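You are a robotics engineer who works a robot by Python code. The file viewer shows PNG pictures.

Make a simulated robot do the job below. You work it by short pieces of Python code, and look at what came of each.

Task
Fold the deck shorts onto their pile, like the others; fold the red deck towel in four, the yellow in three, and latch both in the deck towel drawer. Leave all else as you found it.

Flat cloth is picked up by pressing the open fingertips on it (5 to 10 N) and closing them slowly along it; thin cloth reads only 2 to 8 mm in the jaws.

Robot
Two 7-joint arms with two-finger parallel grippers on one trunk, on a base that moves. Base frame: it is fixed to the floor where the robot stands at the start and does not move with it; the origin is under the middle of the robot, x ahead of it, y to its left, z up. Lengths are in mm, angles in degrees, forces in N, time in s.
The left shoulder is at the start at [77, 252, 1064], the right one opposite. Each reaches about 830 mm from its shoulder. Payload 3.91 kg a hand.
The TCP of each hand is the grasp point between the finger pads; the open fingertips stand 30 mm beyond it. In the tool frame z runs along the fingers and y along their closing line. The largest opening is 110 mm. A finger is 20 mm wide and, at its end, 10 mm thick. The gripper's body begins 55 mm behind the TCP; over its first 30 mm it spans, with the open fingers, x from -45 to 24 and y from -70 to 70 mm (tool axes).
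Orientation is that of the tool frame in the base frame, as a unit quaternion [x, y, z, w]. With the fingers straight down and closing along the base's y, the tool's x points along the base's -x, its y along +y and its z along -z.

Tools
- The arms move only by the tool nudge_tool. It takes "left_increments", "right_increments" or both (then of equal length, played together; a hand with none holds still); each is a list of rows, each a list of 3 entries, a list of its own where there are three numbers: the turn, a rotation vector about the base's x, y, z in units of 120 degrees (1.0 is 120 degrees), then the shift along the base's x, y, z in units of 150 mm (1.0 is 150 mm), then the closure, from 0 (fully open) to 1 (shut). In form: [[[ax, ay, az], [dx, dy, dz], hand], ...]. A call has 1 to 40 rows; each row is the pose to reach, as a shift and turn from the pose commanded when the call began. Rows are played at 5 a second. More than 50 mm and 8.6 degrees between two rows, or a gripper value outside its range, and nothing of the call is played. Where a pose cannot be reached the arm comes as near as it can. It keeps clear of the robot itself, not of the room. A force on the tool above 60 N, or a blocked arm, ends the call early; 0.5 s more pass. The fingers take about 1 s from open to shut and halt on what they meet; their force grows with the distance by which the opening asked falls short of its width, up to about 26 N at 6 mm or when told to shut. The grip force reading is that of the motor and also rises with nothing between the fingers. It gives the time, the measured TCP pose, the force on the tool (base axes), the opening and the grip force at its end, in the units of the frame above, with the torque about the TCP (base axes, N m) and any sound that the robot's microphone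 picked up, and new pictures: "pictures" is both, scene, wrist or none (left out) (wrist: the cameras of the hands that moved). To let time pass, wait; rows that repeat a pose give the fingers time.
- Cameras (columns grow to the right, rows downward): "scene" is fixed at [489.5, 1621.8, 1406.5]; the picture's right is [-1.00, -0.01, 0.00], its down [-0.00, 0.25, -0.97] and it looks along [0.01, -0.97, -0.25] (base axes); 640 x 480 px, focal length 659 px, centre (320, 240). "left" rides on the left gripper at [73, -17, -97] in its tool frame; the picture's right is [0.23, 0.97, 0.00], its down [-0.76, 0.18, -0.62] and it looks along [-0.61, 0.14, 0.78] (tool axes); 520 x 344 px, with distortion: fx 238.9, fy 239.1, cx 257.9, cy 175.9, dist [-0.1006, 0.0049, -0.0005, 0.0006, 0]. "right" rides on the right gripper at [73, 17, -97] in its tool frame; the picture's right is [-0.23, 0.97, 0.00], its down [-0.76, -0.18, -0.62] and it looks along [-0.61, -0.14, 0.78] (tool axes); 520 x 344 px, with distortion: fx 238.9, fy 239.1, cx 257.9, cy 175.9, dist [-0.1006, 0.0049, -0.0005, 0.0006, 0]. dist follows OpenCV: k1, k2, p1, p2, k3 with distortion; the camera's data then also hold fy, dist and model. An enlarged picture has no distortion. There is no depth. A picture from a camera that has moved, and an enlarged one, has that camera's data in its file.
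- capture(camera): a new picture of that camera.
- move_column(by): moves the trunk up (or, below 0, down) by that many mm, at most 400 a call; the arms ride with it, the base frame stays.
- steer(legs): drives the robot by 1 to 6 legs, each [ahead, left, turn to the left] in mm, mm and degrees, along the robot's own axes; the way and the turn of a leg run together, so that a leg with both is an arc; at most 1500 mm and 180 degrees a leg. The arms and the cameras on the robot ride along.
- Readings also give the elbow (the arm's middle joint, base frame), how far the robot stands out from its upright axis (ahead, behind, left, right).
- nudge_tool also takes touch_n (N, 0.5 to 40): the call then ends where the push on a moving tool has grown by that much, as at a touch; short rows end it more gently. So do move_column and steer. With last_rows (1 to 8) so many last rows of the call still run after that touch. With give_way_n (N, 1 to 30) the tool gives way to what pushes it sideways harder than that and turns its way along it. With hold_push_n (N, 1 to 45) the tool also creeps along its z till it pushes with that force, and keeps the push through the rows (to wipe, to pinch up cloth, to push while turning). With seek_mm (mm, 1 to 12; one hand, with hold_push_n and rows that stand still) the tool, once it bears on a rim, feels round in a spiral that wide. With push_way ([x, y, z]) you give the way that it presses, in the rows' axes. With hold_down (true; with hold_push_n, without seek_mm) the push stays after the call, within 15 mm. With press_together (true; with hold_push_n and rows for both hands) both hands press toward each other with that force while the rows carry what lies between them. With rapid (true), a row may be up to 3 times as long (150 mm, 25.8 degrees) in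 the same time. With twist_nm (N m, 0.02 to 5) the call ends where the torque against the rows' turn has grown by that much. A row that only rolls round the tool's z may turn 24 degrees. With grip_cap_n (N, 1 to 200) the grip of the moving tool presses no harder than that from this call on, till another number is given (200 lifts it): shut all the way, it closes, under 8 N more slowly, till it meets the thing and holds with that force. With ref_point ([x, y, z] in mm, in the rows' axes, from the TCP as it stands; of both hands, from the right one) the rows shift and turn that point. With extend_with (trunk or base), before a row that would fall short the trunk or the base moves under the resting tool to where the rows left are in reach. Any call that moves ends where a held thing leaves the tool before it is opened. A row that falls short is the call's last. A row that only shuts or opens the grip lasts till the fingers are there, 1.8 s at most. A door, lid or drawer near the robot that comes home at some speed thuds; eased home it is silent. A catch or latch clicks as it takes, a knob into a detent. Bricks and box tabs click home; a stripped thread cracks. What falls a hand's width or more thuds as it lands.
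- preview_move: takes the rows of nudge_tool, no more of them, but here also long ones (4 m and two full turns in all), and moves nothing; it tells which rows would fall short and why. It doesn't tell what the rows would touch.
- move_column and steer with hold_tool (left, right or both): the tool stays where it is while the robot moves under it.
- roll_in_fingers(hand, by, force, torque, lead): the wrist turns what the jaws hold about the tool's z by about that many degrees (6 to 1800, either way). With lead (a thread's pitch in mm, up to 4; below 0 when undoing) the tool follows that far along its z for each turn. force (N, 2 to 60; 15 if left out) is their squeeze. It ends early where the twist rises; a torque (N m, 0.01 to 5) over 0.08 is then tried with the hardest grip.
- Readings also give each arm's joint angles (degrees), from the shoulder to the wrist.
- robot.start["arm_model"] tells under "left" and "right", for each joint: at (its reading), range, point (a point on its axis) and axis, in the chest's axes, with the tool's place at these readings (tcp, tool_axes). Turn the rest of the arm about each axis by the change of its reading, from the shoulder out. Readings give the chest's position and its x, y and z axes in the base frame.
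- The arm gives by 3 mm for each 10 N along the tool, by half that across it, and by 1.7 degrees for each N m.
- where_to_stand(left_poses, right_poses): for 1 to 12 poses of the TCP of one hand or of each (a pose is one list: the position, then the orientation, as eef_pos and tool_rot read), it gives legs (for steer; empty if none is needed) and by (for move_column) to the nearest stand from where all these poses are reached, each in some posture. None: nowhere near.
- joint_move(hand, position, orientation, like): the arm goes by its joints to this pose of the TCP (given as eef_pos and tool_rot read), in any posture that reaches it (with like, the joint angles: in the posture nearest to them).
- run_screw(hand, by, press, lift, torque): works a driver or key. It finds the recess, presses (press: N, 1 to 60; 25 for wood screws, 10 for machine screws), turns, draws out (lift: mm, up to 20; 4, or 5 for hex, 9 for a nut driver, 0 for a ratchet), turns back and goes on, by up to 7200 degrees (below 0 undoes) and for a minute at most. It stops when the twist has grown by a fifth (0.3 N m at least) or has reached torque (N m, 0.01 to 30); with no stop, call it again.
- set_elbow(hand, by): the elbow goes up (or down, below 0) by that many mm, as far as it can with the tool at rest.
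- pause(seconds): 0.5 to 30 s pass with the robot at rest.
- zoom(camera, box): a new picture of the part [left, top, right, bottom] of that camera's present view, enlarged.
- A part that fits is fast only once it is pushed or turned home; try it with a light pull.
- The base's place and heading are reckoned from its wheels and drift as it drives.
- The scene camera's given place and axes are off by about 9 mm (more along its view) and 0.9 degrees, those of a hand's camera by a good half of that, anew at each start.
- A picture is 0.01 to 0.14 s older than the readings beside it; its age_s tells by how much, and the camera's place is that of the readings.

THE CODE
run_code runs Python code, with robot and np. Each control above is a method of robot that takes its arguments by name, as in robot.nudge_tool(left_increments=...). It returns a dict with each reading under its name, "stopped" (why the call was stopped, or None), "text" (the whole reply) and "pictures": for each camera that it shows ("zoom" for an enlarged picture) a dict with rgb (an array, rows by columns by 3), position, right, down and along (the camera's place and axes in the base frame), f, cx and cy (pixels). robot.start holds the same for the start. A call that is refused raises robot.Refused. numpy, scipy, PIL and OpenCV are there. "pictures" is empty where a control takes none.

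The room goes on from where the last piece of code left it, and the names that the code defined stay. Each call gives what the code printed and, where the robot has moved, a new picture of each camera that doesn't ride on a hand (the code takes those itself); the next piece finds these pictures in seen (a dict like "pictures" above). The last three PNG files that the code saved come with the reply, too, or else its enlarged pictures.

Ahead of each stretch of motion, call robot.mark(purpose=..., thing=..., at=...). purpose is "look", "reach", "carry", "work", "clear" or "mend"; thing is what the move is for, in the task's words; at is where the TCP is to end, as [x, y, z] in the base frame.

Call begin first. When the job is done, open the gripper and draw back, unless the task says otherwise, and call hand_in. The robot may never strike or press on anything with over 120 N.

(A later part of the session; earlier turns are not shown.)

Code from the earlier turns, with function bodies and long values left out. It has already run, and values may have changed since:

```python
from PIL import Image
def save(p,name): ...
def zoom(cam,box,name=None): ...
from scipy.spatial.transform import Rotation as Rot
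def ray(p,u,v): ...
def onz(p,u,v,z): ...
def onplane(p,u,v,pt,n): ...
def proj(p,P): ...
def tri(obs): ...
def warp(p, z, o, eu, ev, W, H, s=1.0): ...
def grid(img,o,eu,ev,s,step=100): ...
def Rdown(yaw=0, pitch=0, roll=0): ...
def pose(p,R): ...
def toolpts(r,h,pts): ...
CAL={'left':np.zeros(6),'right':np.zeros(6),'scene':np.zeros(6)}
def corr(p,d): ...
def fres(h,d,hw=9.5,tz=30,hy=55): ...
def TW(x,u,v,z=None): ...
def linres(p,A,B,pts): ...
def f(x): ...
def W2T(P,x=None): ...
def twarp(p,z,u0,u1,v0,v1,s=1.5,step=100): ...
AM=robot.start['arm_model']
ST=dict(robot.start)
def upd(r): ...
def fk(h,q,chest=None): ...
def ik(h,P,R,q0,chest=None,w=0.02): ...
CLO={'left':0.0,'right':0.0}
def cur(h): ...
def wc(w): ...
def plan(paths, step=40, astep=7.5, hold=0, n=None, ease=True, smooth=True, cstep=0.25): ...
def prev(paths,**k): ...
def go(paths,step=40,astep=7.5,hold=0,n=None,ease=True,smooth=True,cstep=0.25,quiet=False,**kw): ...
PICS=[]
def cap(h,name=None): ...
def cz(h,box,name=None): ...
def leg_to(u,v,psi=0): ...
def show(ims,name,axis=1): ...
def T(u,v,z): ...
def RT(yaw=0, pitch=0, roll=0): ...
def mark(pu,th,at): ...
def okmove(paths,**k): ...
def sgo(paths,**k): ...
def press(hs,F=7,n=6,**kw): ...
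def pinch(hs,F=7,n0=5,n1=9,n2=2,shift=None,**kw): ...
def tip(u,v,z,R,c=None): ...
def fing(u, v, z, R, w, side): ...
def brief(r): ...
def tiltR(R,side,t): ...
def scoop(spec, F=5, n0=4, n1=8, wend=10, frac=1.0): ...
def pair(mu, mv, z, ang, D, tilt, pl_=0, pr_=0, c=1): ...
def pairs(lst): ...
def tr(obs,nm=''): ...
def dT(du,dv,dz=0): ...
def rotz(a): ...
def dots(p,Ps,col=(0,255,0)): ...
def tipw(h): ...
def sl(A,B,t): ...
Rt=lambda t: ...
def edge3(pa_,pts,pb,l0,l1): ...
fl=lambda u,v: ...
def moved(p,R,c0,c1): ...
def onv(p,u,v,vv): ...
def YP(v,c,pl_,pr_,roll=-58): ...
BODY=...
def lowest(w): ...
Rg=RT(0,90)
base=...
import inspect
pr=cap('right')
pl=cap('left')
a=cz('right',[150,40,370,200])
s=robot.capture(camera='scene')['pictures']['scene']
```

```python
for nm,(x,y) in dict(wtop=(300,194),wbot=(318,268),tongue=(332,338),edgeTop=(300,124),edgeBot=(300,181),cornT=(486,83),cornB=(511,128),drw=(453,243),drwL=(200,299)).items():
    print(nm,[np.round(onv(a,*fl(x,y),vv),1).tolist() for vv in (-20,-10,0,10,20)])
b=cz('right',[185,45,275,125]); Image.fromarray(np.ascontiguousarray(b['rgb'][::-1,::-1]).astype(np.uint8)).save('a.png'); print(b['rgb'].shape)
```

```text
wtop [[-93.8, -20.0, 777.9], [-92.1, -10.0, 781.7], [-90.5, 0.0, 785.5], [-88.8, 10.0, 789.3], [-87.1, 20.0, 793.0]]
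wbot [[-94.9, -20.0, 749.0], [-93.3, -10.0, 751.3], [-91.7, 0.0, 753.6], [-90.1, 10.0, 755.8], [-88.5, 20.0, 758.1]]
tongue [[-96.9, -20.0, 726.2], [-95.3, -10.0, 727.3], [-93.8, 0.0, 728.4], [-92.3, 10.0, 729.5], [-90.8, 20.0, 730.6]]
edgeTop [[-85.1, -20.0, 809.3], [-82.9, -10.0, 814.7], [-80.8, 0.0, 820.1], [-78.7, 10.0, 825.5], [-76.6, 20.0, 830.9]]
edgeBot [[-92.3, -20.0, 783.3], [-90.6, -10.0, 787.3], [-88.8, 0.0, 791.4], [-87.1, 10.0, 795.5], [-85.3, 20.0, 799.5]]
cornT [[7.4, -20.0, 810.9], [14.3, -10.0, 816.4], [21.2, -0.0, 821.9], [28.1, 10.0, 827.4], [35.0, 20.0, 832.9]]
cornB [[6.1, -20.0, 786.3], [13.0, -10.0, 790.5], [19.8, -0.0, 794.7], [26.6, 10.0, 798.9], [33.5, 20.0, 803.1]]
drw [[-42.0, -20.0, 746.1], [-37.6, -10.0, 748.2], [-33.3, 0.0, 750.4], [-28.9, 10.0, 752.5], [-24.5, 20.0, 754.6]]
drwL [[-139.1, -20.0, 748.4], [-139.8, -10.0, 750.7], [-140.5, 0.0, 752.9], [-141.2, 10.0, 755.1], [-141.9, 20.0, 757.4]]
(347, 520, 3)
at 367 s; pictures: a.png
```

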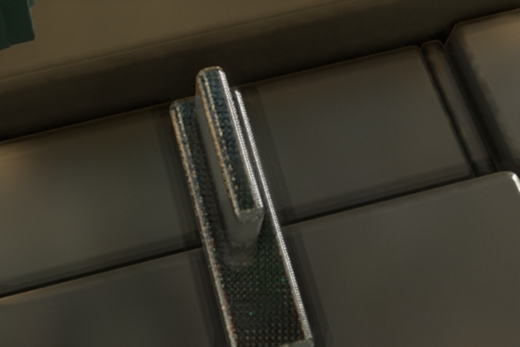

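```python
a0=a; b0=b
R0=RT(0,90)
mark('reach','latch of the deck towel drawer',tip(-93,2,766,R0)[0])
r=sgo({'right':[tip(-93,-30,766,R0,wc(36))]},step=25)
a=cz('right',[170,60,350,190]); pr=cap('right')
Image.fromarray(np.ascontiguousarray(a['rgb'][::-1,::-1]).astype(np.uint8)).save('a.png'); print(a['rgb'].shape)
```

```text
t=368.3 stopped=None base=[-487.2 -396.1] psi=-0.1
 left: tip=[-672.6  -58.6  991.5] F=[-0.5, -0.5, -0.9] M=[0.0, -0.02, 0.0] w=80.4 g=0.1 q=[113, 49, -72, 137, 100, -102, -2] elb=[-973.  -93. 1142.]
 right: tip=[-92.8 -29.8 765.8] F=[0.2, 0.4, 0.0] M=[-0.02, 0.01, 0.0] w=35.9 g=0.0 q=[64, 70, -119, 110, -77, -88, 143] elb=[  69. -268. 1025.] 
 
(347, 520, 3)
at 368 s; pictures: scene, a.png
```

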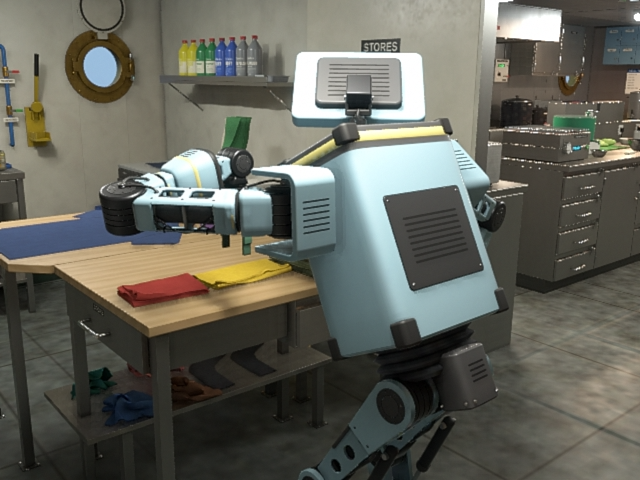

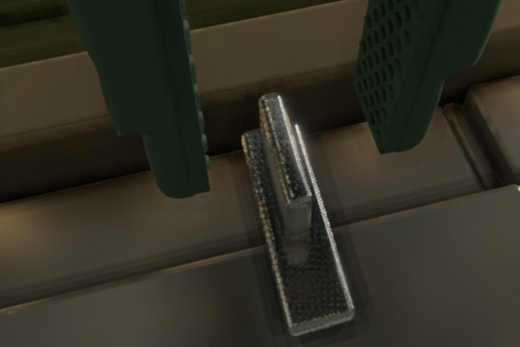

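```python
def tr2(obs):
    X,e=tri([(p,*fl(x,y)) for p,x,y in obs]); return np.round(W2T(X),1),e
print('wing top',tr2([(b0,209,69),(a,269,94)]))
print('wing bot front',tr2([(b0,250,213),(a,300,199)]))
print('tongue TL',tr2([(b0,173,103),(a,244,135)]))
print('tongue BL',tr2([(a0,313,337),(a,292,327)]))
print('tongue BR',tr2([(a0,350,326),(a,353,310)]))
print('drawer TR',tr2([(a0,453,243),(a,517,186)]))
print('rail TR',tr2([(b0,419,45),(a,441,108)]))
for nm,(x,y) in dict(wbase=(294,238),tBL=(292,327),tBR=(353,310)).items():
    print(nm,[np.round(onv(a,*fl(x,y),vv),1).tolist() for vv in (0,5,10,15)])
```

```text
wing top (array([-94.3, -25.4, 777.7]), [0.6, 0.6])
wing bot front (array([-94.5, -27.1, 749.1]), [0.7, 0.7])
tongue TL (array([-100.5,   -3.2,  780.6]), [0.5, 0.5])
tongue BL (array([-100.6,   -4.4,  730. ]), [0.7, 0.7])
tongue BR (array([-86.6,  -6.9, 729.9]), [0.5, 0.5])
drawer TR (array([-34.6,  -2.9, 749.8]), [0.1, 0.1])
rail TR (array([-32.4,  23. , 790.4]), [0.2, 0.2])
wbase [[-93.7, 0.0, 751.0], [-93.1, 5.0, 752.8], [-92.4, 10.0, 754.6], [-91.8, 15.0, 756.4]]
tBL [[-99.5, 0.0, 731.2], [-99.0, 5.0, 732.4], [-98.6, 10.0, 733.5], [-98.1, 15.0, 734.6]]
tBR [[-84.8, 0.0, 731.5], [-83.9, 5.0, 732.7], [-82.9, 10.0, 733.8], [-82.0, 15.0, 735.0]]
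at 368 s; pictures: none, as the robot has not moved
```

```python
print(W2T(onz(a,*fl(250,17),821)),W2T(onz(a,*fl(250,98),791)))
a1=a
r=sgo({'right':[tip(-94,-10,764.5,R0,wc(26))]},step=10,touch_n=4)
a=cz('right',[170,60,350,190]); pr=cap('right')
Image.fromarray(np.ascontiguousarray(a['rgb'][::-1,::-1]).astype(np.uint8)).save('a.png'); print(a['rgb'].shape)
```

```text
[-89.5  -4.2 821. ] [-96.   -4.8 791. ]
t=369.5 stopped=None base=[-487.2 -396.1] psi=-0.1
 left: tip=[-672.6  -58.5  991.5] F=[0.0, 0.4, 0.3] M=[0.02, 0.02, 0.01] w=80.4 g=0.1 q=[113, 49, -72, 136, 100, -102, -2] elb=[-973.  -93. 1142.]
 right: tip=[-94.  -10.2 764.6] F=[-0.4, 0.1, 0.0] M=[0.04, 0.01, 0.01] w=26.2 g=0.1 q=[65, 70, -118, 109, -75, -86, 143] elb=[  66. -262. 1025.] 
 
(347, 520, 3)
at 370 s; pictures: scene, a.png
```

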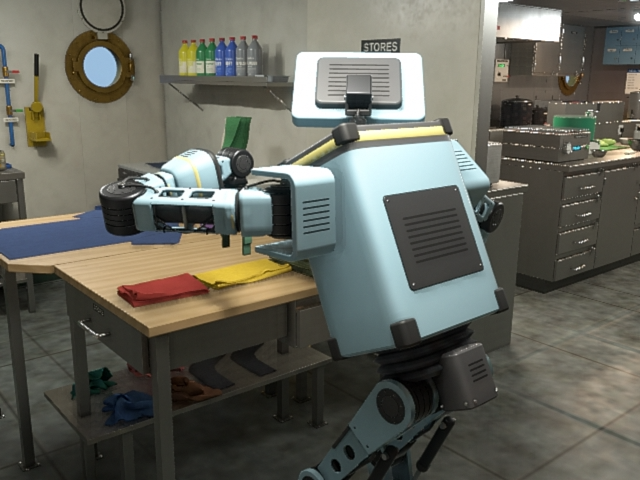

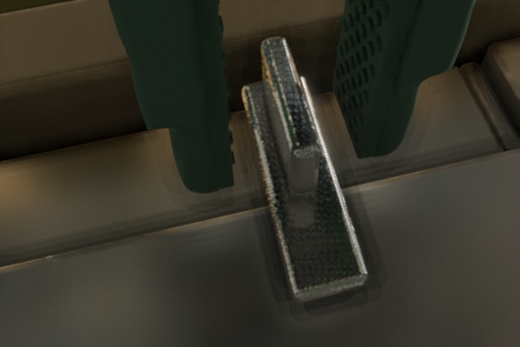

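```python
print('wing top',tr2([(b0,209,69),(a1,269,94),(a,273,39)]))
print('wing bot front',tr2([(b0,250,213),(a1,300,199),(a,306,151)]))
print('tongue TL',tr2([(b0,173,103),(a1,244,135),(a,244,89)]))
print('tongue BL',tr2([(a0,313,337),(a1,292,327),(a,296,291)]))
print('tongue BR',tr2([(a0,350,326),(a1,353,310),(a,365,274)]))
for nm,(x,y) in dict(wbase=(303,197),fL=(234,185),fR=(360,158)).items():
    print(nm,[np.round(onv(a,*fl(x,y),vv),1).tolist() for vv in (-10,-5,0,5)])
```

```text
wing top (array([-94. , -25.2, 777.7]), [0.9, 0.4, 0.6])
wing bot front (array([-94.2, -26.4, 749.2]), [0.9, 0.6, 0.4])
tongue TL (array([-100.4,   -3.9,  780.3]), [0.7, 0.3, 0.4])
tongue BL (array([-100.8,   -9.2,  729.3]), [1.0, 0.5, 0.6])
tongue BR (array([-87.1, -10.2, 729.4]), [0.7, 0.4, 0.4])
wbase [[-94.1, -10.0, 747.3], [-93.4, -5.0, 749.4], [-92.6, 0.0, 751.5], [-91.8, 5.0, 753.6]]
fL [[-107.6, -10.0, 753.1], [-107.4, -5.0, 755.5], [-107.1, 0.0, 757.8], [-106.9, 5.0, 760.2]]
fR [[-79.8, -10.0, 753.1], [-78.4, -5.0, 755.5], [-77.0, 0.0, 757.8], [-75.6, 5.0, 760.2]]
at 370 s; pictures: none, as the robot has not moved
```

```python
mark('work','latch of the deck towel drawer',tip(-94,-9,763.6,R0)[0])
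r=sgo({'right':[tip(-94,-9,763.6,R0,1.0)]},n=4,hold=2,grip_cap_n=20)
def rollR(R,d): return R*Rot.from_euler('z',d,degrees=True)
r=sgo({'right':[tip(-94,-9,763.6,rollR(R0,-d),1.0) for d in (30,60,90)]},astep=7,twist_nm=0.5)
p,R=cur('right'); print(np.degrees((R0.inv()*R).as_rotvec()))
a=cz('right',[150,40,370,200]); pr=cap('right')
Image.fromarray(np.ascontiguousarray(a['rgb'][::-1,::-1]).astype(np.uint8)).save('a.png')
```

```text
t=371.3 stopped=None base=[-487.2 -396.1] psi=-0.1
 left: tip=[-672.4  -58.8  991.6] F=[0.8, -0.9, 0.6] M=[0.01, -0.01, 0.01] w=80.4 g=0.0 q=[113, 49, -72, 136, 100, -102, -2] elb=[-973.  -93. 1142.]
 right: tip=[-93.5  -9.6 762.5] F=[-2.1, 0.2, -0.2] M=[-0.01, -0.02, -0.39] w=6.2 g=25.4 q=[65, 69, -118, 109, -74, -86, 143] elb=[  65. -264. 1024.] 
 
t=372.2 stopped=stopped in row 3 (right hand): the torque grew by the amount asked; the commanded pose is now the measured one base=[-487.2 -396.1] psi=-0.1
 left: tip=[-672.5  -58.6  991.5] F=[0.3, 1.2, -0.5] M=[0.01, 0.01, 0.01] w=80.4 g=0.1 q=[113, 49, -72, 136, 100, -102, -2] elb=[-973.  -93. 1142.]
 right: tip=[-93.3  -9.5 762.5] F=[-1.2, -0.9, 0.1] M=[0.29, -0.39, -0.33] w=6.2 g=25.1 q=[64, 70, -116, 110, -74, -86, 141] elb=[  64. -264. 1023.] 
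 stopped in row 3 (right hand): the torque grew by the amount asked; the commanded pose is now the measured one
[ 1.1  0.5 -0.9]
at 372 s; pictures: scene, a.png
```

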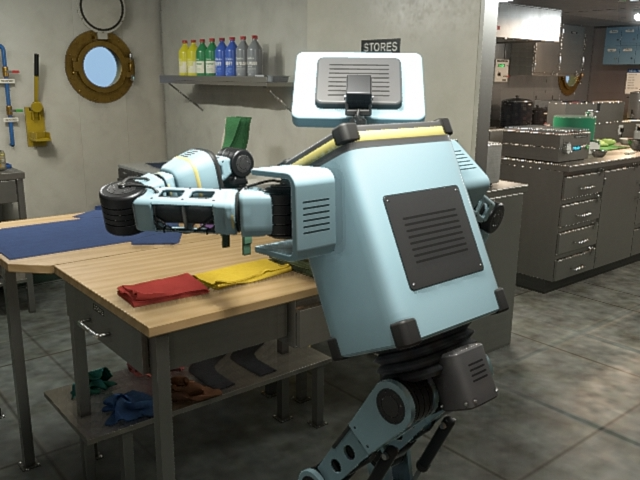

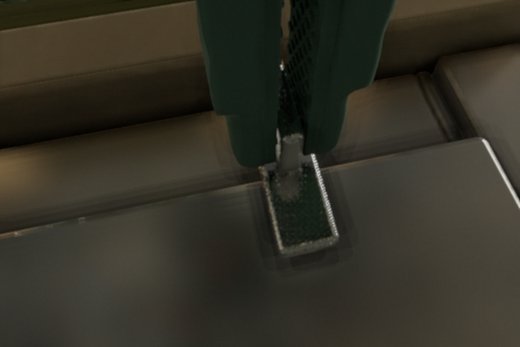

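```python
print([j['range'] for j in robot.start['arm_model']['right']['joints']] if 'joints' in robot.start['arm_model']['right'] else robot.start['arm_model']['right'])
for d in (20,30,40,50,60,75,90):
    print(d,okmove({'right':[tip(-93.5,-9.5,763,rollR(R0,x),1.0) for x in np.linspace(0,d,4)[1:]]},astep=7)[1][:400])
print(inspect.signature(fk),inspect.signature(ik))
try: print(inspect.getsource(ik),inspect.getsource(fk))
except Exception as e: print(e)
```

```text
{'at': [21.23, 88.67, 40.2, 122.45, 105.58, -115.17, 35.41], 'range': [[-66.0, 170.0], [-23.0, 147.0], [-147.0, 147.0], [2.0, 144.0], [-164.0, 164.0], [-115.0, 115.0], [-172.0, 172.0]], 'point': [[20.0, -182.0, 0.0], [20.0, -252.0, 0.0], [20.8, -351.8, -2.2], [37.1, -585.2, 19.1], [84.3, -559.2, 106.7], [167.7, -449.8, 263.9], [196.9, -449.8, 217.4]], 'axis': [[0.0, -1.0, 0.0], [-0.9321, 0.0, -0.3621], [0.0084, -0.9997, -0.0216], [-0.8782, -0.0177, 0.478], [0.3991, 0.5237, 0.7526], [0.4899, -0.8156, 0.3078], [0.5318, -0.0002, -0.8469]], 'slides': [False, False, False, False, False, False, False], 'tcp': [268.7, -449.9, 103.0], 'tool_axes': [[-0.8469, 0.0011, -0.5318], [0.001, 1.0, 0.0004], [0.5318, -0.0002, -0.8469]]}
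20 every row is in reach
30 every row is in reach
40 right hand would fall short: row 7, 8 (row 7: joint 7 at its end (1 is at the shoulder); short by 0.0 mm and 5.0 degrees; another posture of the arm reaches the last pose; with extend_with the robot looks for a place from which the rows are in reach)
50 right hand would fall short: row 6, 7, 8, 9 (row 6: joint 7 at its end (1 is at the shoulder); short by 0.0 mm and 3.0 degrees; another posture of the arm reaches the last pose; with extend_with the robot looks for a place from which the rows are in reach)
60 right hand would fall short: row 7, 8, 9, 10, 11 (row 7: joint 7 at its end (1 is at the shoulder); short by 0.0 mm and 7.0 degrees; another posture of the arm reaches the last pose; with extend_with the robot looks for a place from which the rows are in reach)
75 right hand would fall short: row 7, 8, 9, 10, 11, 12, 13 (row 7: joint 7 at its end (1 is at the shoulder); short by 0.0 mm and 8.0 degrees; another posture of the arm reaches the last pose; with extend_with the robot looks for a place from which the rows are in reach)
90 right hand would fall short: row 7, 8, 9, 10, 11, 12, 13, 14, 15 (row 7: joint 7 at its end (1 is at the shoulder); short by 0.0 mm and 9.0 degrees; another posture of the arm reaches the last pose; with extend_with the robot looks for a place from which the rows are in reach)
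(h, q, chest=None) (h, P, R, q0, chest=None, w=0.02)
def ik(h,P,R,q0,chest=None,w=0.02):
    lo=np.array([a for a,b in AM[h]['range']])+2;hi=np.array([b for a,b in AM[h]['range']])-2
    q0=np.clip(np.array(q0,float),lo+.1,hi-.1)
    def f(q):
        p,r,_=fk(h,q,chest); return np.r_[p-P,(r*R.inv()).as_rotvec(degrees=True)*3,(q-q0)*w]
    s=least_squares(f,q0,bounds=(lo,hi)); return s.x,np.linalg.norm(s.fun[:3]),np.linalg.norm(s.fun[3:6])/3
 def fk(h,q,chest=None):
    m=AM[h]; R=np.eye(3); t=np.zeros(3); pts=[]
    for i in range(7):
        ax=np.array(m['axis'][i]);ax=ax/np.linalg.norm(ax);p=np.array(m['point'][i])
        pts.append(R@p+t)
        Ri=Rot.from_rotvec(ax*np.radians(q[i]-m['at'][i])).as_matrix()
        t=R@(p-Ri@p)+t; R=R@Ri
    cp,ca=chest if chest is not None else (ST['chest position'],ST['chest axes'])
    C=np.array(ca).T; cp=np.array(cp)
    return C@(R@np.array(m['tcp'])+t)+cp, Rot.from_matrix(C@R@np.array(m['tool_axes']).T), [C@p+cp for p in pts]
at 372 s; pictures: scene
```

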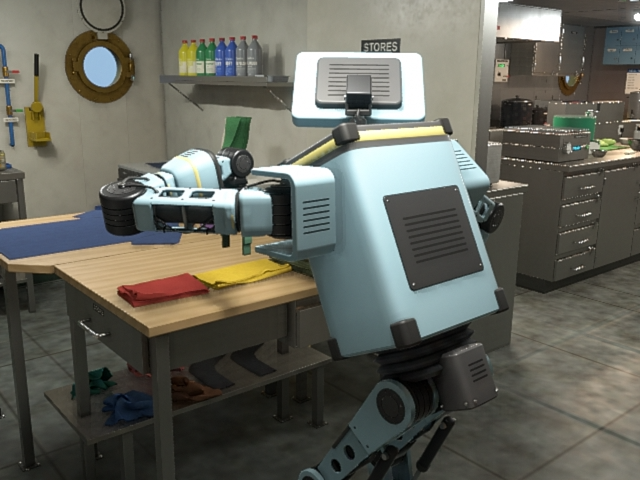

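```python
q0=np.array(ST['right_joint angles'],float); P0,Rr,_=fk('right',q0)
def selfmotion(h,q0,P,R,sgn,n=40,st=4):
    q=np.array(q0,float); out=[]; prev=None
    lo=np.array([a for a,b in AM[h]['range']]);hi=np.array([b for a,b in AM[h]['range']])
    def f(q):
        p,r,_=fk(h,q); return np.r_[p-P,(r*R.inv()).as_rotvec(degrees=True)*3]
    for k in range(n):
        J=np.array([(f(q+np.eye(7)[i]*0.01)-f(q))/0.01 for i in range(7)]).T
        nv=np.linalg.svd(J)[2][-1]
        if prev is None: nv=nv*np.sign(nv[2])*sgn
        elif nv@prev<0: nv=-nv
        prev=nv; q=q+nv*st
        for _ in range(3): q=q-np.linalg.pinv(J)@f(q)
        out.append((q.copy(),W2T(fk(h,q)[2][3]),bool(np.all(q>lo)&np.all(q<hi))))
    return out
for s_ in (1,-1):
    for q,e,ok in selfmotion('right',q0,P0,Rr,s_,n=48,st=5)[::3]: print(s_,np.round(q),np.round(e),ok)
```

```text
1 [  61.   70. -113.  109.  -75.  -84.  141.] [  67. -268. 1023.] True
1 [  52.   71. -102.  109.  -77.  -81.  140.] [  69. -285. 1018.] True
1 [ 43.  71. -90. 109. -79. -78. 139.] [  70. -301. 1014.] True
1 [ 33.  71. -79. 109. -81. -75. 139.] [  69. -316. 1009.] True
1 [ 24.  70. -68. 109. -83. -71. 138.] [  67. -332. 1004.] True
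1 [ 15.  68. -57. 109. -85. -67. 138.] [  64. -350.  998.] True
1 [  7.  66. -46. 109. -88. -63. 138.] [  59. -371.  990.] True
1 [ -1.  62. -35. 109. -91. -58. 137.] [  50. -394.  980.] True
1 [ -7.  57. -25. 109. -95. -51. 138.] [  35. -420.  967.] True
1 [ -11.   50.  -17.  109. -101.  -44.  139.] [  14. -447.  951.] True
1 [ -13.   43.   -9.  109. -108.  -36.  142.] [ -12. -471.  935.] True
1 [ -14.   37.   -3.  109. -117.  -30.  147.] [ -39. -489.  920.] True
1 [ -14.   31.    1.  109. -127.  -25.  154.] [ -64. -500.  908.] True
1 [ -14.   27.    4.  109. -138.  -21.  163.] [ -85. -506.  898.] True
1 [ -14.   23.    7.  109. -149.  -19.  172.] [-102. -510.  891.] True
1 [ -13.   20.    9.  109. -160.  -17.  181.] [-117. -512.  884.] False
-1 [  67.   69. -120.  110.  -73.  -87.  142.] [  66. -256. 1025.] True
-1 [  75.   67. -131.  110.  -70.  -91.  143.] [  61. -236. 1030.] True
-1 [  83.   63. -142.  110.  -67.  -96.  145.] [  53. -211. 1034.] True
-1 [  90.   58. -152.  110.  -63. -101.  147.] [  40. -183. 1037.] False
-1 [  94.   52. -161.  110.  -57. -107.  151.] [  21. -153. 1039.] False
-1 [  97.   45. -169.  110.  -51. -114.  156.] [  -3. -122. 1039.] False
-1 [  98.   38. -176.  110.  -43. -119.  162.] [ -32.  -96. 1036.] False
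-1 [  99.   31. -181.  110.  -35. -124.  169.] [ -64.  -75. 1030.] False
-1 [  98.   24. -186.  110.  -25. -128.  177.] [ -96.  -60. 1023.] False
-1 [  97.   18. -191.  110.  -16. -130.  185.] [-127.  -50. 1014.] False
-1 [  96.   12. -195.  110.   -6. -131.  193.] [-158.  -45. 1004.] False
-1 [  94.    6. -200.  110.    4. -132.  202.] [-189.  -43.  994.] False
-1 [  92.    1. -204.  110.   13. -131.  210.] [-219.  -46.  982.] False
-1 [  89.   -5. -209.  110.   23. -129.  219.] [-249.  -54.  969.] False
-1 [  85.  -10. -215.  110.   32. -125.  226.] [-278.  -66.  954.] False
-1 [  81.  -16. -221.  109.   40. -121.  233.] [-306.  -84.  939.] False
at 372 s; pictures: none, as the robot has not moved
```

```python
r=sgo({'right':[tip(-93.5,-9.5,763,rollR(R0,d),1.0) for d in (10,20,28)]},astep=7,twist_nm=1.0)
p,R=cur('right'); print(np.degrees((R0.inv()*R).as_rotvec()))
a=cz('right',[150,40,370,200]); pr=cap('right')
Image.fromarray(np.ascontiguousarray(a['rgb'][::-1,::-1]).astype(np.uint8)).save('a.png')
```

```text
t=373.7 stopped=None base=[-487.3 -396.2] psi=-0.1
 left: tip=[-673.3  -58.7  991.4] F=[0.8, 1.3, 0.2] M=[-0.04, 0.04, -0.02] w=80.4 g=0.1 q=[113, 49, -72, 137, 100, -102, -2] elb=[-973.  -93. 1142.]
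 right: tip=[-97.2 -11.2 763.8] F=[5.7, 6.1, -0.1] M=[-0.03, 0.04, -0.29] w=6.2 g=25.3 q=[64, 70, -116, 109, -75, -85, 169] elb=[  68. -266. 1024.] 
 
[ 0.1  0.1 26.6]
at 374 s; pictures: scene, a.png
```

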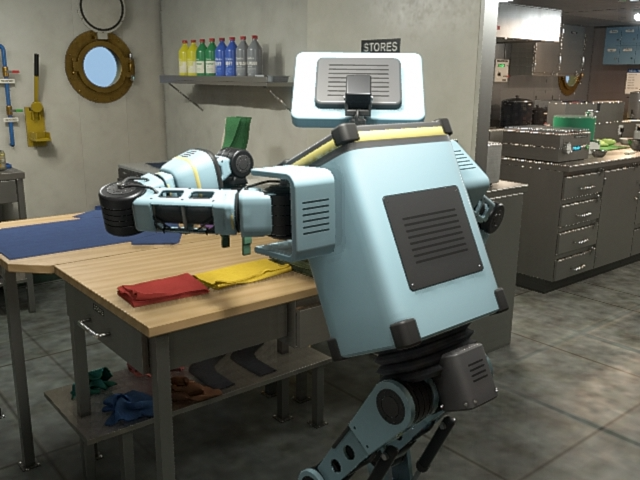

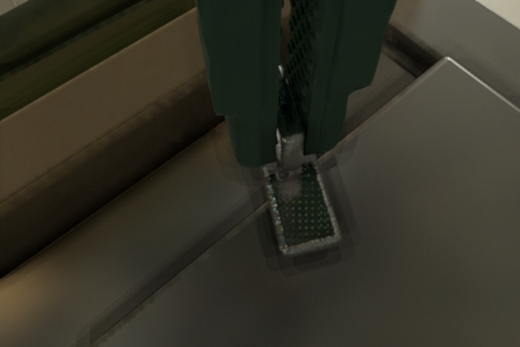

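```python
PIV=(-93.5,772.0)
def latchpose(th,flip=True,v=-10,h=7,c=1.0):
    t=np.radians(th); return tip(PIV[0]-h*np.sin(t),v,PIV[1]-h*np.cos(t),rollR(R0,th-(180 if flip else 0)),c)
def rows_from(h,poses,base=None):
    p0,Rc=base if base is not None else cur(h); out=[]; prev=np.zeros(3)
    for p,R,c in poses:
        rv=(R*Rc.inv()).as_rotvec(); n_=np.linalg.norm(rv)
        if n_>1e-6:
            alt=rv*(1-2*np.pi/n_)
            if np.linalg.norm(alt-prev)<np.linalg.norm(rv-prev): rv=alt
        prev=rv
        out.append([[float(x) for x in np.degrees(rv)/120],[float(x) for x in (p-p0)/150],float(c)])
    return out
```

```text
at 374 s; pictures: none, as the robot has not moved
```

```python
base=tip(-93.5,-9.5,763,rollR(R0,28))[:2]
c26=wc(26)
ps=[latchpose(27,False,-10,8,c26),latchpose(27,False,-12,8,c26),latchpose(27,False,-25,8,c26),latchpose(27,False,-38,7,c26)]
pb=ps[-1][0]
for k in range(1,9): ps.append((pb,rollR(R0,27-22.5*k),c26))
ps+=[latchpose(27,True,-32,7,c26)]
rows=rows_from('right',ps,base)
print(robot.preview_move(right_increments=rows)['text'])
mark('reach','latch of the deck towel drawer',latchpose(27)[0])
r=upd(robot.nudge_tool(right_increments=rows)); CLO['right']=c26; brief(r)
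a=cz('right',[150,40,370,200],'a.png'); pr=cap('right','b.png')
```

```text
every row is in reach
t=376.6 stopped=None base=[-487.2 -396.1] psi=-0.1
 left: tip=[-672.5  -58.6  991.6] F=[-1.3, 1.0, 0.1] M=[-0.02, -0.02, 0.01] w=80.4 g=0.1 q=[113, 49, -72, 137, 100, -102, -2] elb=[-973.  -93. 1142.]
 right: tip=[-97.3 -31.3 765.6] F=[0.6, -0.7, -0.1] M=[0.0, 0.02, -0.03] w=26.2 g=0.1 q=[64, 70, -120, 111, -76, -89, -12] elb=[  67. -267. 1025.]
at 377 s; pictures: scene, a.png, b.png
```

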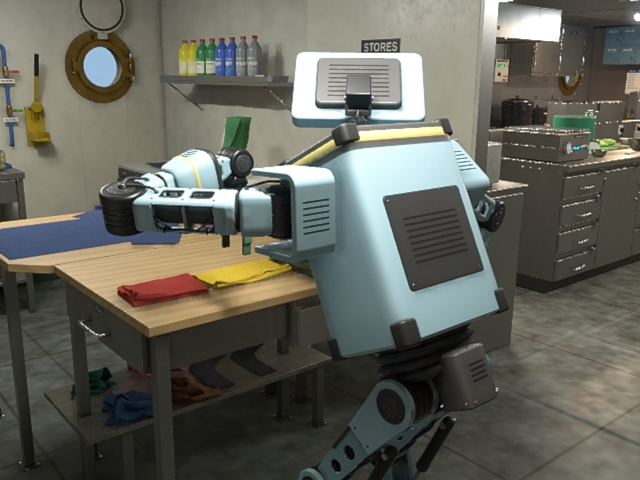

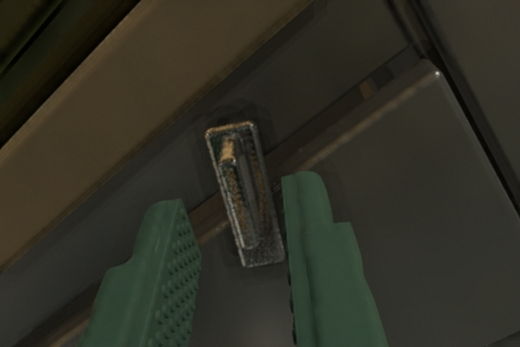

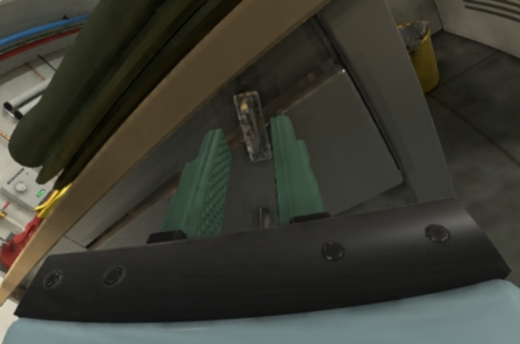

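```python
print(onv(a,229,157,-26), onv(a,250,247,-26), onv(a,230,127,-7), onv(a,264,264,-7))
r=sgo({'right':[latchpose(27,True,-11,7,c26),latchpose(27,True,-11,7,1.0)]},step=12,cstep=0.12,hold=1)
mark('work','latch of the deck towel drawer',latchpose(90)[0])
r=sgo({'right':[latchpose(t,True,-11,7) for t in (42,58,74,90)]},astep=7,twist_nm=0.5)
p,R=cur('right'); print(np.degrees((rollR(R0,180).inv()*R).as_rotvec()))
a=cz('right',[150,40,370,200],'a.png'); pr=cap('right','b.png')
```

```text
[-88.4 -26.  779.5] [-102.4  -26.   753.4] [-87.6  -7.  780.9] [-110.8   -7.   735.2]
t=378.8 stopped=None base=[-487.2 -396.1] psi=-0.1
 left: tip=[-672.9  -58.6  991.4] F=[0.4, -0.3, -0.4] M=[0.07, 0.03, -0.02] w=80.4 g=0.1 q=[113, 49, -72, 136, 100, -102, -2] elb=[-973.  -93. 1142.]
 right: tip=[-96.3 -11.5 766.3] F=[3.2, -0.1, 1.3] M=[0.07, 0.08, -0.22] w=6.0 g=25.2 q=[66, 70, -119, 110, -74, -86, -11] elb=[  68. -261. 1026.] 
 
t=381.3 stopped=None base=[-487.2 -396.1] psi=-0.1
 left: tip=[-672.7  -58.8  991.6] F=[-0.6, 0.7, 0.2] M=[0.0, 0.03, 0.0] w=80.4 g=0.0 q=[113, 49, -72, 136, 100, -102, -2] elb=[-970.  -97. 1140.]
 right: tip=[-100.4  -12.1  771.6] F=[0.3, -0.6, 2.7] M=[0.16, 0.18, 0.01] w=5.9 g=24.2 q=[63, 70, -114, 111, -76, -85, 51] elb=[  69. -268. 1028.] 
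 
[ 0.2  0.3 89.5]
at 381 s; pictures: scene, a.png, b.png
```

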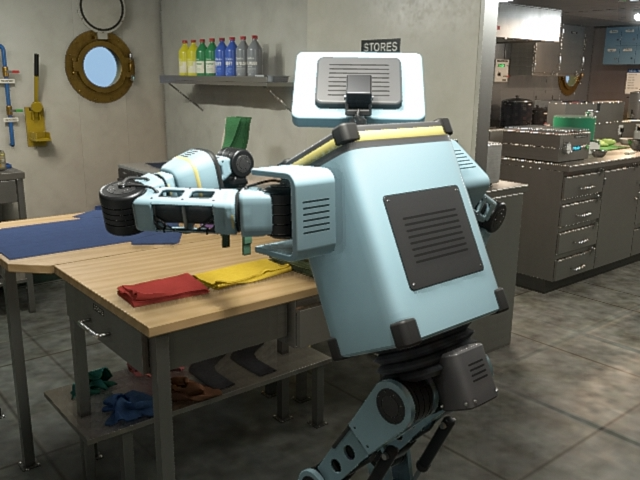

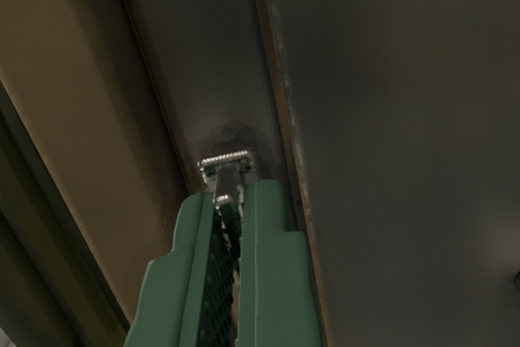

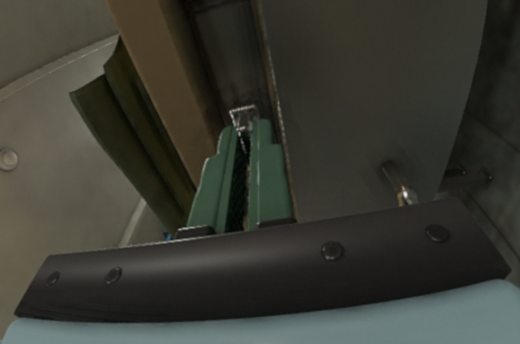

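```python
print(onv(pr,389,167,-2), [np.round(onv(pr,407,197,v_)) for v_ in (-30,-35,-40,-45)])
pA=pr
Rl=cur('right')[1]
RH0=rollR(R0,-90)
def RHf(yw,pt): return Rot.from_euler('z',yw,degrees=True)*Rot.from_rotvec(-np.radians(pt)*dT(1,0))*RH0
for yw,pt in ((0,0),(0,10),(10,10),(15,10),(0,20),(10,20)):
    RH=RHf(yw,pt)
    print(yw,pt,np.round(RH.apply([0,0,1]),2),okmove({'right':[latchpose(90,True,-45,7,wc(22)),tip(-200,-100,700,RH,wc(50)),tip(-215,-25,693,RH,wc(50)),tip(-215,-325,693,RH,1)]},step=45)[1:])
```

```text
[-146.7   -2.   684.4] [array([-149.,  -30.,  685.]), array([-143.,  -35.,  688.]), array([-138.,  -40.,  691.]), array([-132.,  -45.,  695.])]
0 0 [ 0.7 -0.8 -0. ] ('every row is in reach', 24)
0 10 [ 0.6 -0.8 -0.2] ('every row is in reach', 24)
10 10 [ 0.8 -0.6 -0.2] ('every row is in reach', 24)
15 10 [ 0.8 -0.6 -0.2] ('every row is in reach', 24)
0 20 [ 0.6 -0.7 -0.3] ('every row is in reach', 24)
10 20 [ 0.7 -0.6 -0.3] ('every row is in reach', 24)
at 381 s; pictures: scene
```

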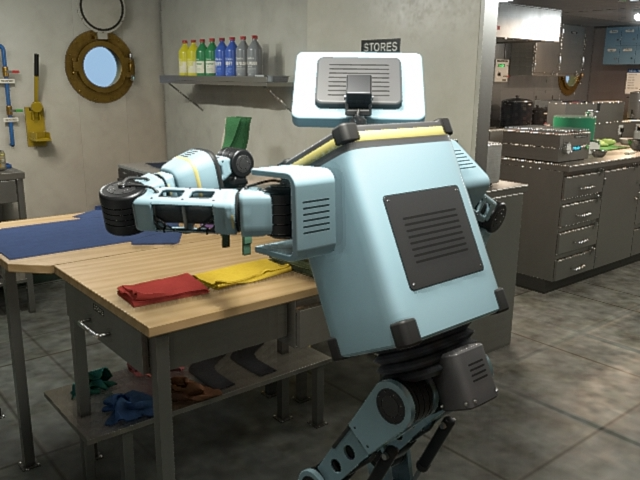

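```python
RH=RHf(0,10)
mark('reach','handle of the deck towel drawer',tip(-215,-18,683,RH)[0])
r=sgo({'right':[latchpose(90,True,-13,7,wc(20)),latchpose(90,True,-45,7,wc(24)),tip(-150,-85,735,RHf(0,5),wc(40)),tip(-215,-72,693,RH,wc(46))]},step=35,cstep=0.08)
pr=cap('right','b.png'); a=cz('right',[150,40,370,200],'a.png')
```

```text
t=383.4 stopped=None base=[-487.2 -396.1] psi=-0.1
 left: tip=[-672.5  -58.5  991.6] F=[0.1, 0.0, -0.3] M=[-0.03, -0.03, 0.01] w=80.4 g=0.1 q=[113, 49, -72, 137, 100, -102, -2] elb=[-973.  -96. 1141.]
 right: tip=[-214.8  -70.9  694.7] F=[0.3, 0.2, -0.1] M=[-0.02, 0.04, -0.02] w=45.9 g=0.1 q=[53, 52, -116, 110, -68, -93, 38] elb=[   8. -245.  938.]
at 383 s; pictures: scene, b.png, a.png
```

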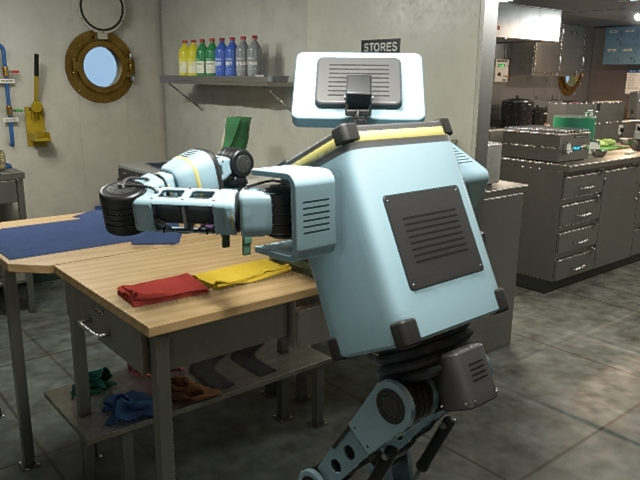

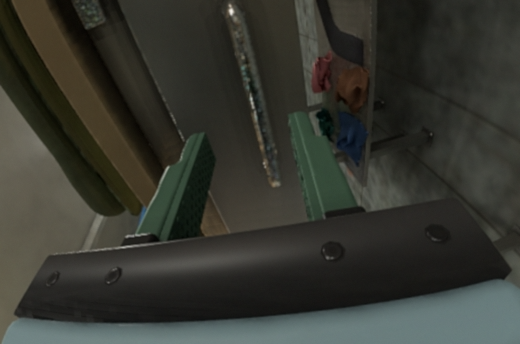

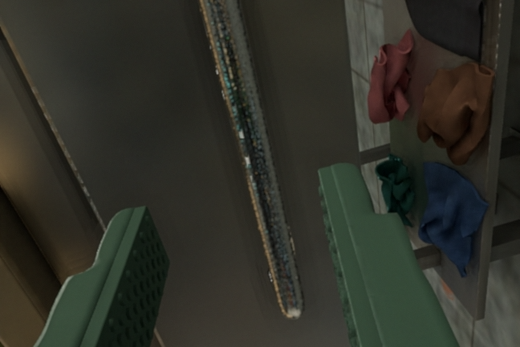

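```python
X,e=tri([(pA,407,197),(pr,230,10)]); print(W2T(X),e)
for v_ in (-25,-30,-35,-40): print(v_,np.round(onv(pr,232,14,v_)),np.round(onv(pr,276,184,v_)),np.round(onv(a,252,150,v_)))
z=cz('right',[40,0,280,120],'a.png')
```

```text
[-150.7  -28.5  683.9] [0.4, 0.4]
-25 [-153.  -25.  684.] [-292.  -25.  683.] [-214.  -25.  683.]
-30 [-153.  -30.  684.] [-287.  -30.  683.] [-212.  -30.  683.]
-35 [-153.  -35.  684.] [-283.  -35.  683.] [-210.  -35.  684.]
-40 [-153.  -40.  684.] [-279.  -40.  684.] [-208.  -40.  684.]
at 383 s; pictures: a.png
```

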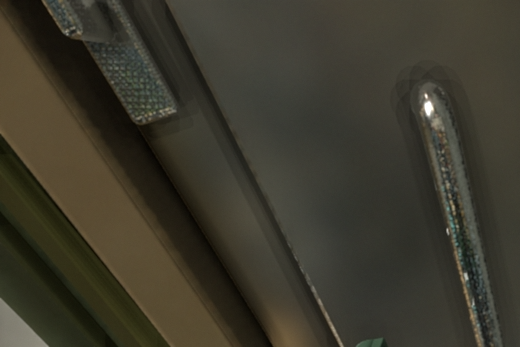

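```python
r=sgo({'right':[tip(-217,-30,684,RH,wc(36))]},step=25)
r=sgo({'right':[tip(-217,-13,681,RH,wc(30))]},step=10,touch_n=5,quiet=True); print(r['stopped'])
r=sgo({'right':[tip(-217,-13,681,RH,1.0)]},n=4,hold=2,grip_cap_n=200)
mark('work','deck towel drawer',tip(-217,-290,681,RH)[0])
r=sgo({'right':[tip(-217,-43,681,RH,1.0)]},step=10,touch_n=30)
pr=cap('right','b.png')
```

```text
t=384.2 stopped=None base=[-487.2 -396.1] psi=-0.1
 left: tip=[-672.5  -58.4  991.2] F=[0.7, -0.1, -0.4] M=[0.02, -0.01, 0.04] w=80.4 g=0.1 q=[113, 49, -72, 136, 100, -102, -2] elb=[-971.  -96. 1141.]
 right: tip=[-217.   -30.5  683.1] F=[-0.1, 0.1, -0.7] M=[-0.01, -0.01, 0.01] w=36.2 g=0.1 q=[57, 50, -115, 106, -64, -88, 39] elb=[   4. -230.  938.] 
 
None
t=386.8 stopped=None base=[-487.2 -396.1] psi=-0.1
 left: tip=[-672.7  -58.7  991.6] F=[-0.7, -0.1, 0.1] M=[-0.01, -0.01, 0.01] w=80.4 g=0.1 q=[113, 49, -72, 136, 100, -102, -2] elb=[-972.  -98. 1141.]
 right: tip=[-216.   -12.8  679.4] F=[0.4, 4.9, 0.8] M=[-0.06, 0.01, 0.0] w=11.6 g=26.2 q=[58, 50, -113, 104, -62, -86, 40] elb=[   0. -226.  941.] 
 
t=388.9 stopped=None base=[-487.2 -396.1] psi=-0.1
 left: tip=[-672.5  -58.5  989.7] F=[-0.4, 0.2, 0.3] M=[0.0, 0.01, 0.01] w=80.4 g=0.2 q=[113, 49, -72, 136, 100, -102, -2] elb=[-972.  -98. 1142.]
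 right: tip=[-218.2  -40.7  679.6] F=[3.8, 1.4, -4.7] M=[0.14, -0.03, -0.13] w=11.6 g=26.0 q=[56, 50, -116, 106, -65, -90, 40] elb=[   3. -233.  933.]
at 389 s; pictures: scene, b.png
```

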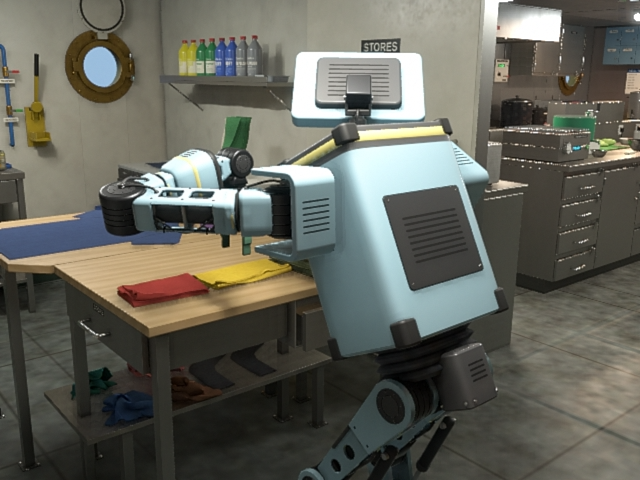

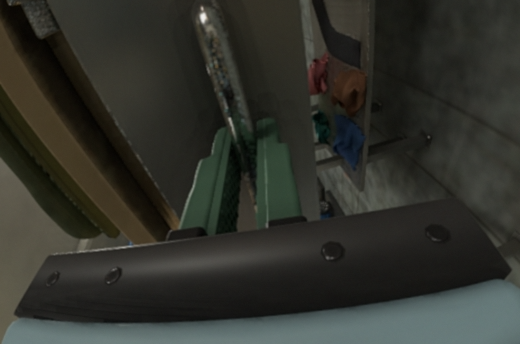

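```python
r=sgo({'right':[tip(-218,-222,680,RH,1.0)]},step=18,give_way_n=8)
pr=cap('right'); pl=cap('left'); show([pr['rgb'],pl['rgb']],'b.png')
z=zoom('scene',[240,260,440,460],'a.png'); print(ST['stands out'] if 'stands out' in ST else [k for k in ST])
```

```text
t=391.6 stopped=None base=[-487.2 -396.2] psi=-0.1
 left: tip=[-672.6  -58.7  990. ] F=[0.2, -0.1, 0.7] M=[0.03, 0.0, 0.01] w=80.4 g=0.1 q=[113, 49, -72, 136, 100, -102, -2] elb=[-972.  -98. 1142.]
 right: tip=[-221.6 -222.   680. ] F=[6.9, 2.3, 0.2] M=[0.07, -0.01, 0.27] w=11.6 g=26.1 q=[34, 47, -119, 104, -82, -109, 38] elb=[  -9. -318.  896.] 
 
[397.0, 288.0, 555.0, 555.0]
at 392 s; pictures: scene, b.png, a.png
```

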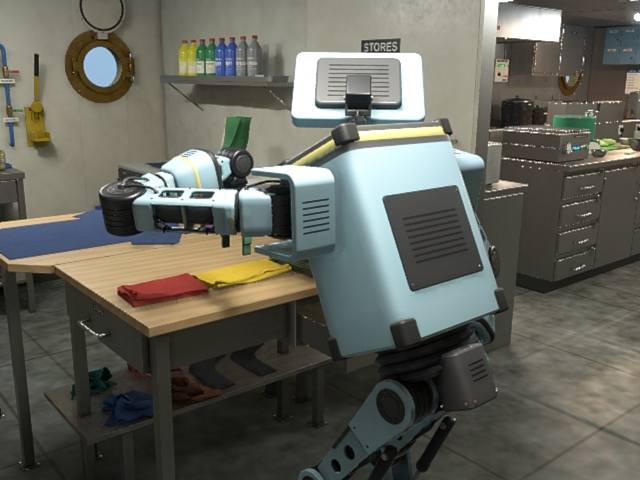

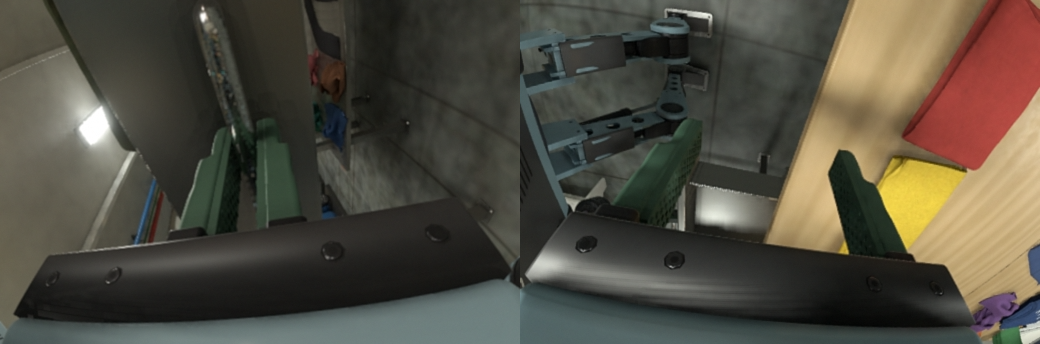

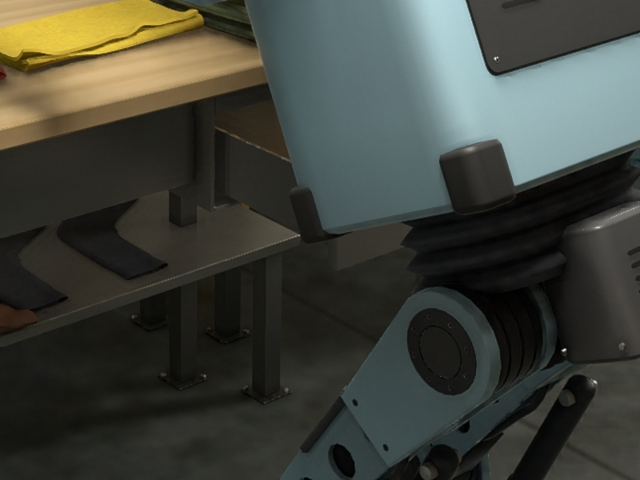

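```python
print(CAL.keys())
s=robot.capture(camera='scene')['pictures']['scene']; sc=corr(s,CAL['scene']) if 'scene' in CAL else s
def onu(p,x,y,uu): return W2T(onplane(p,x,y,T(uu,0,0),dT(1,0)))
for nm,(x,y) in dict(fb=(333,350),bb=(407,345),mid=(308,258),thigh=(345,395),hip=(372,362)).items(): print(nm,[np.round(onu(sc,x,y,uu)).tolist() for uu in (-700,-650,-600,-550)])
print(W2T(ST['chest position']),ST['chest axes'])
z=cz('left',[100,120,300,260],'a.png'); print(W2T(z['position']))
```

```text
dict_keys(['left', 'right', 'scene'])
fb [[-700.0, -462.0, 871.0], [-650.0, -404.0, 838.0], [-600.0, -346.0, 805.0], [-550.0, -288.0, 772.0]]
bb [[-700.0, -661.0, 949.0], [-650.0, -616.0, 920.0], [-600.0, -570.0, 892.0], [-550.0, -525.0, 864.0]]
mid [[-700.0, -379.0, 1046.0], [-650.0, -316.0, 1024.0], [-600.0, -253.0, 1001.0], [-550.0, -191.0, 979.0]]
thigh [[-700.0, -501.0, 787.0], [-650.0, -445.0, 749.0], [-600.0, -390.0, 711.0], [-550.0, -335.0, 673.0]]
hip [[-700.0, -575.0, 885.0], [-650.0, -524.0, 853.0], [-600.0, -473.0, 821.0], [-550.0, -422.0, 789.0]]
[-489.5 -356.7 1153.6] [[0.5783, -0.6865, -0.4407], [0.7647, 0.6444, -0.0003], [0.2842, -0.3368, 0.8977]]
[-749.7  -69.9 1113.3]
at 392 s; pictures: a.png
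```

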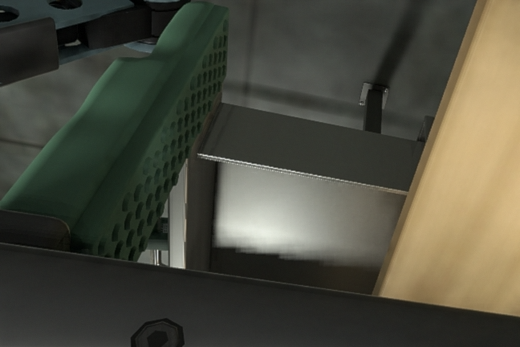

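```python
r=sgo({'right':[tip(-222,-313,680,RH,1.0)]},step=12,give_way_n=8,touch_n=15)
pr=cap('right'); pl=cap('left'); show([pr['rgb'],pl['rgb']],'b.png')
```

```text
t=395.8 stopped=None base=[-487.2 -396.1] psi=-0.1
 left: tip=[-672.5  -58.8  990.1] F=[0.7, 0.3, -0.7] M=[0.0, 0.01, 0.0] w=80.4 g=0.1 q=[113, 49, -72, 136, 100, -102, -2] elb=[-972.  -98. 1142.]
 right: tip=[-224.5 -312.5  679. ] F=[7.7, 2.8, 0.0] M=[0.08, -0.13, 0.02] w=11.6 g=25.6 q=[22, 44, -118, 98, -88, -116, 38] elb=[ -26. -372.  885.]
at 396 s; pictures: scene, b.png
```

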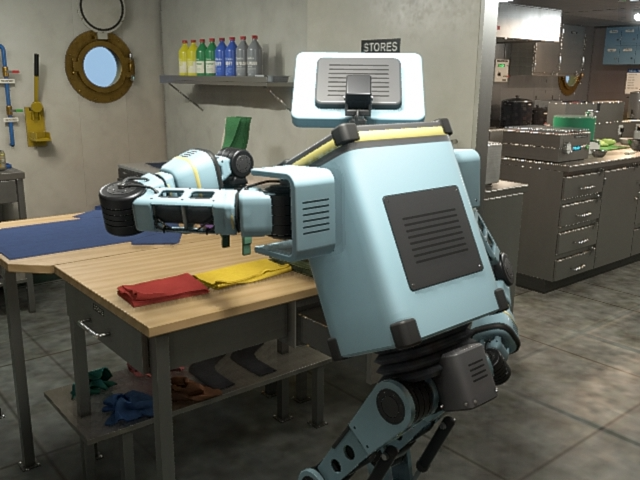

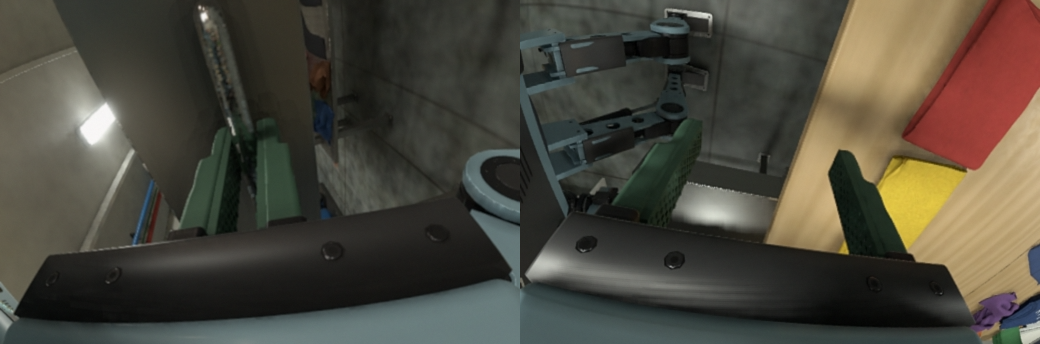

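```python
print(BODY)
def prev1(h,wps):
    rows=rows_from(h,wps); return robot.preview_move(**{h+'_increments':rows})['text']
for u_ in (-340,-315,-290):
    for pt in (10,25):
        RLp=RT(-90,pt)
        print(u_,pt,prev1('left',[tip(-560,60,960,RLp,1),tip(-450,-40,980,RLp,1),tip(u_,-50,950,RLp,1),tip(u_,-50,800,RLp,1),tip(u_,-170,660,RLp,1)])[:330])
z=zoom('scene',[270,330,470,480],'a.png'); zc=corr(z,CAL['scene'])
```

```text
[[ -45.  -70.  -55.]
 [ -45.  -70.  -85.]
 [ -45.   70.  -55.]
 [ -45.   70.  -85.]
 [  24.  -70.  -55.]
 [  24.  -70.  -85.]
 [  24.   70.  -55.]
 [  24.   70.  -85.]
 [ -62.  -22.  -70.]
 [ -62.  -22. -125.]
 [ -62.   22.  -70.]
 [ -62.   22. -125.]
 [  55.  -38.  -78.]
 [  55.  -38. -118.]
 [  55.   38.  -78.]
 [  55.   38. -118.]
 [  95.  -38.  -78.]
 [  95.  -38. -118.]
 [  95.   38.  -78.]
 [  95.   38. -118.]]
-340 10 every row is in reach
-340 25 left hand would fall short: row 5 (row 5: the arm would meet the robot's body; short by 22.0 mm and 0.0 degrees; another posture of the arm reaches the last pose; with extend_with the robot looks for a place from which the rows are in reach)
-315 10 left hand would fall short: row 3, 5 (row 3: the arm would meet the robot's body; short by 4.0 mm and 0.0 degrees; no clear posture reaches the last pose from here; it does with the base -71.0 mm ahead and -71.0 to the left; it does with the tool turned by [-15.0, 1.0, -2.0] degrees about the base axes; with extend_with the robo
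-315 25 left hand would fall short: row 3, 4, 5 (row 3: the arm would meet the robot's body; short by 23.0 mm and 0.0 degrees; no clear posture reaches the last pose from here; it does with the base -100.0 mm ahead and 0.0 to the left; it does with the tool turned by [-14.0, 0.0, -4.0] degrees about the base axes; with extend_with the r
-290 10 left hand would fall short: row 3, 4, 5 (row 3: the arm would meet the robot's body; short by 31.0 mm and 0.0 degrees; no clear posture reaches the last pose from here; it does with the base -71.0 mm ahead and -71.0 to the left; it does with the tool turned by [-10.0, 11.0, -3.0] degrees about the base axes; with extend_with the
-290 25 left hand would fall short: row 3, 4, 5 (row 3: the arm would meet the robot's body; short by 51.0 mm and 0.0 degrees; no clear posture reaches the last pose from here; it does with the base -71.0 mm ahead and -71.0 to the left; it does with the tool turned by [-9.0, 10.0, -6.0] degrees about the base axes; with extend_with the
at 396 s; pictures: scene, a.png
```

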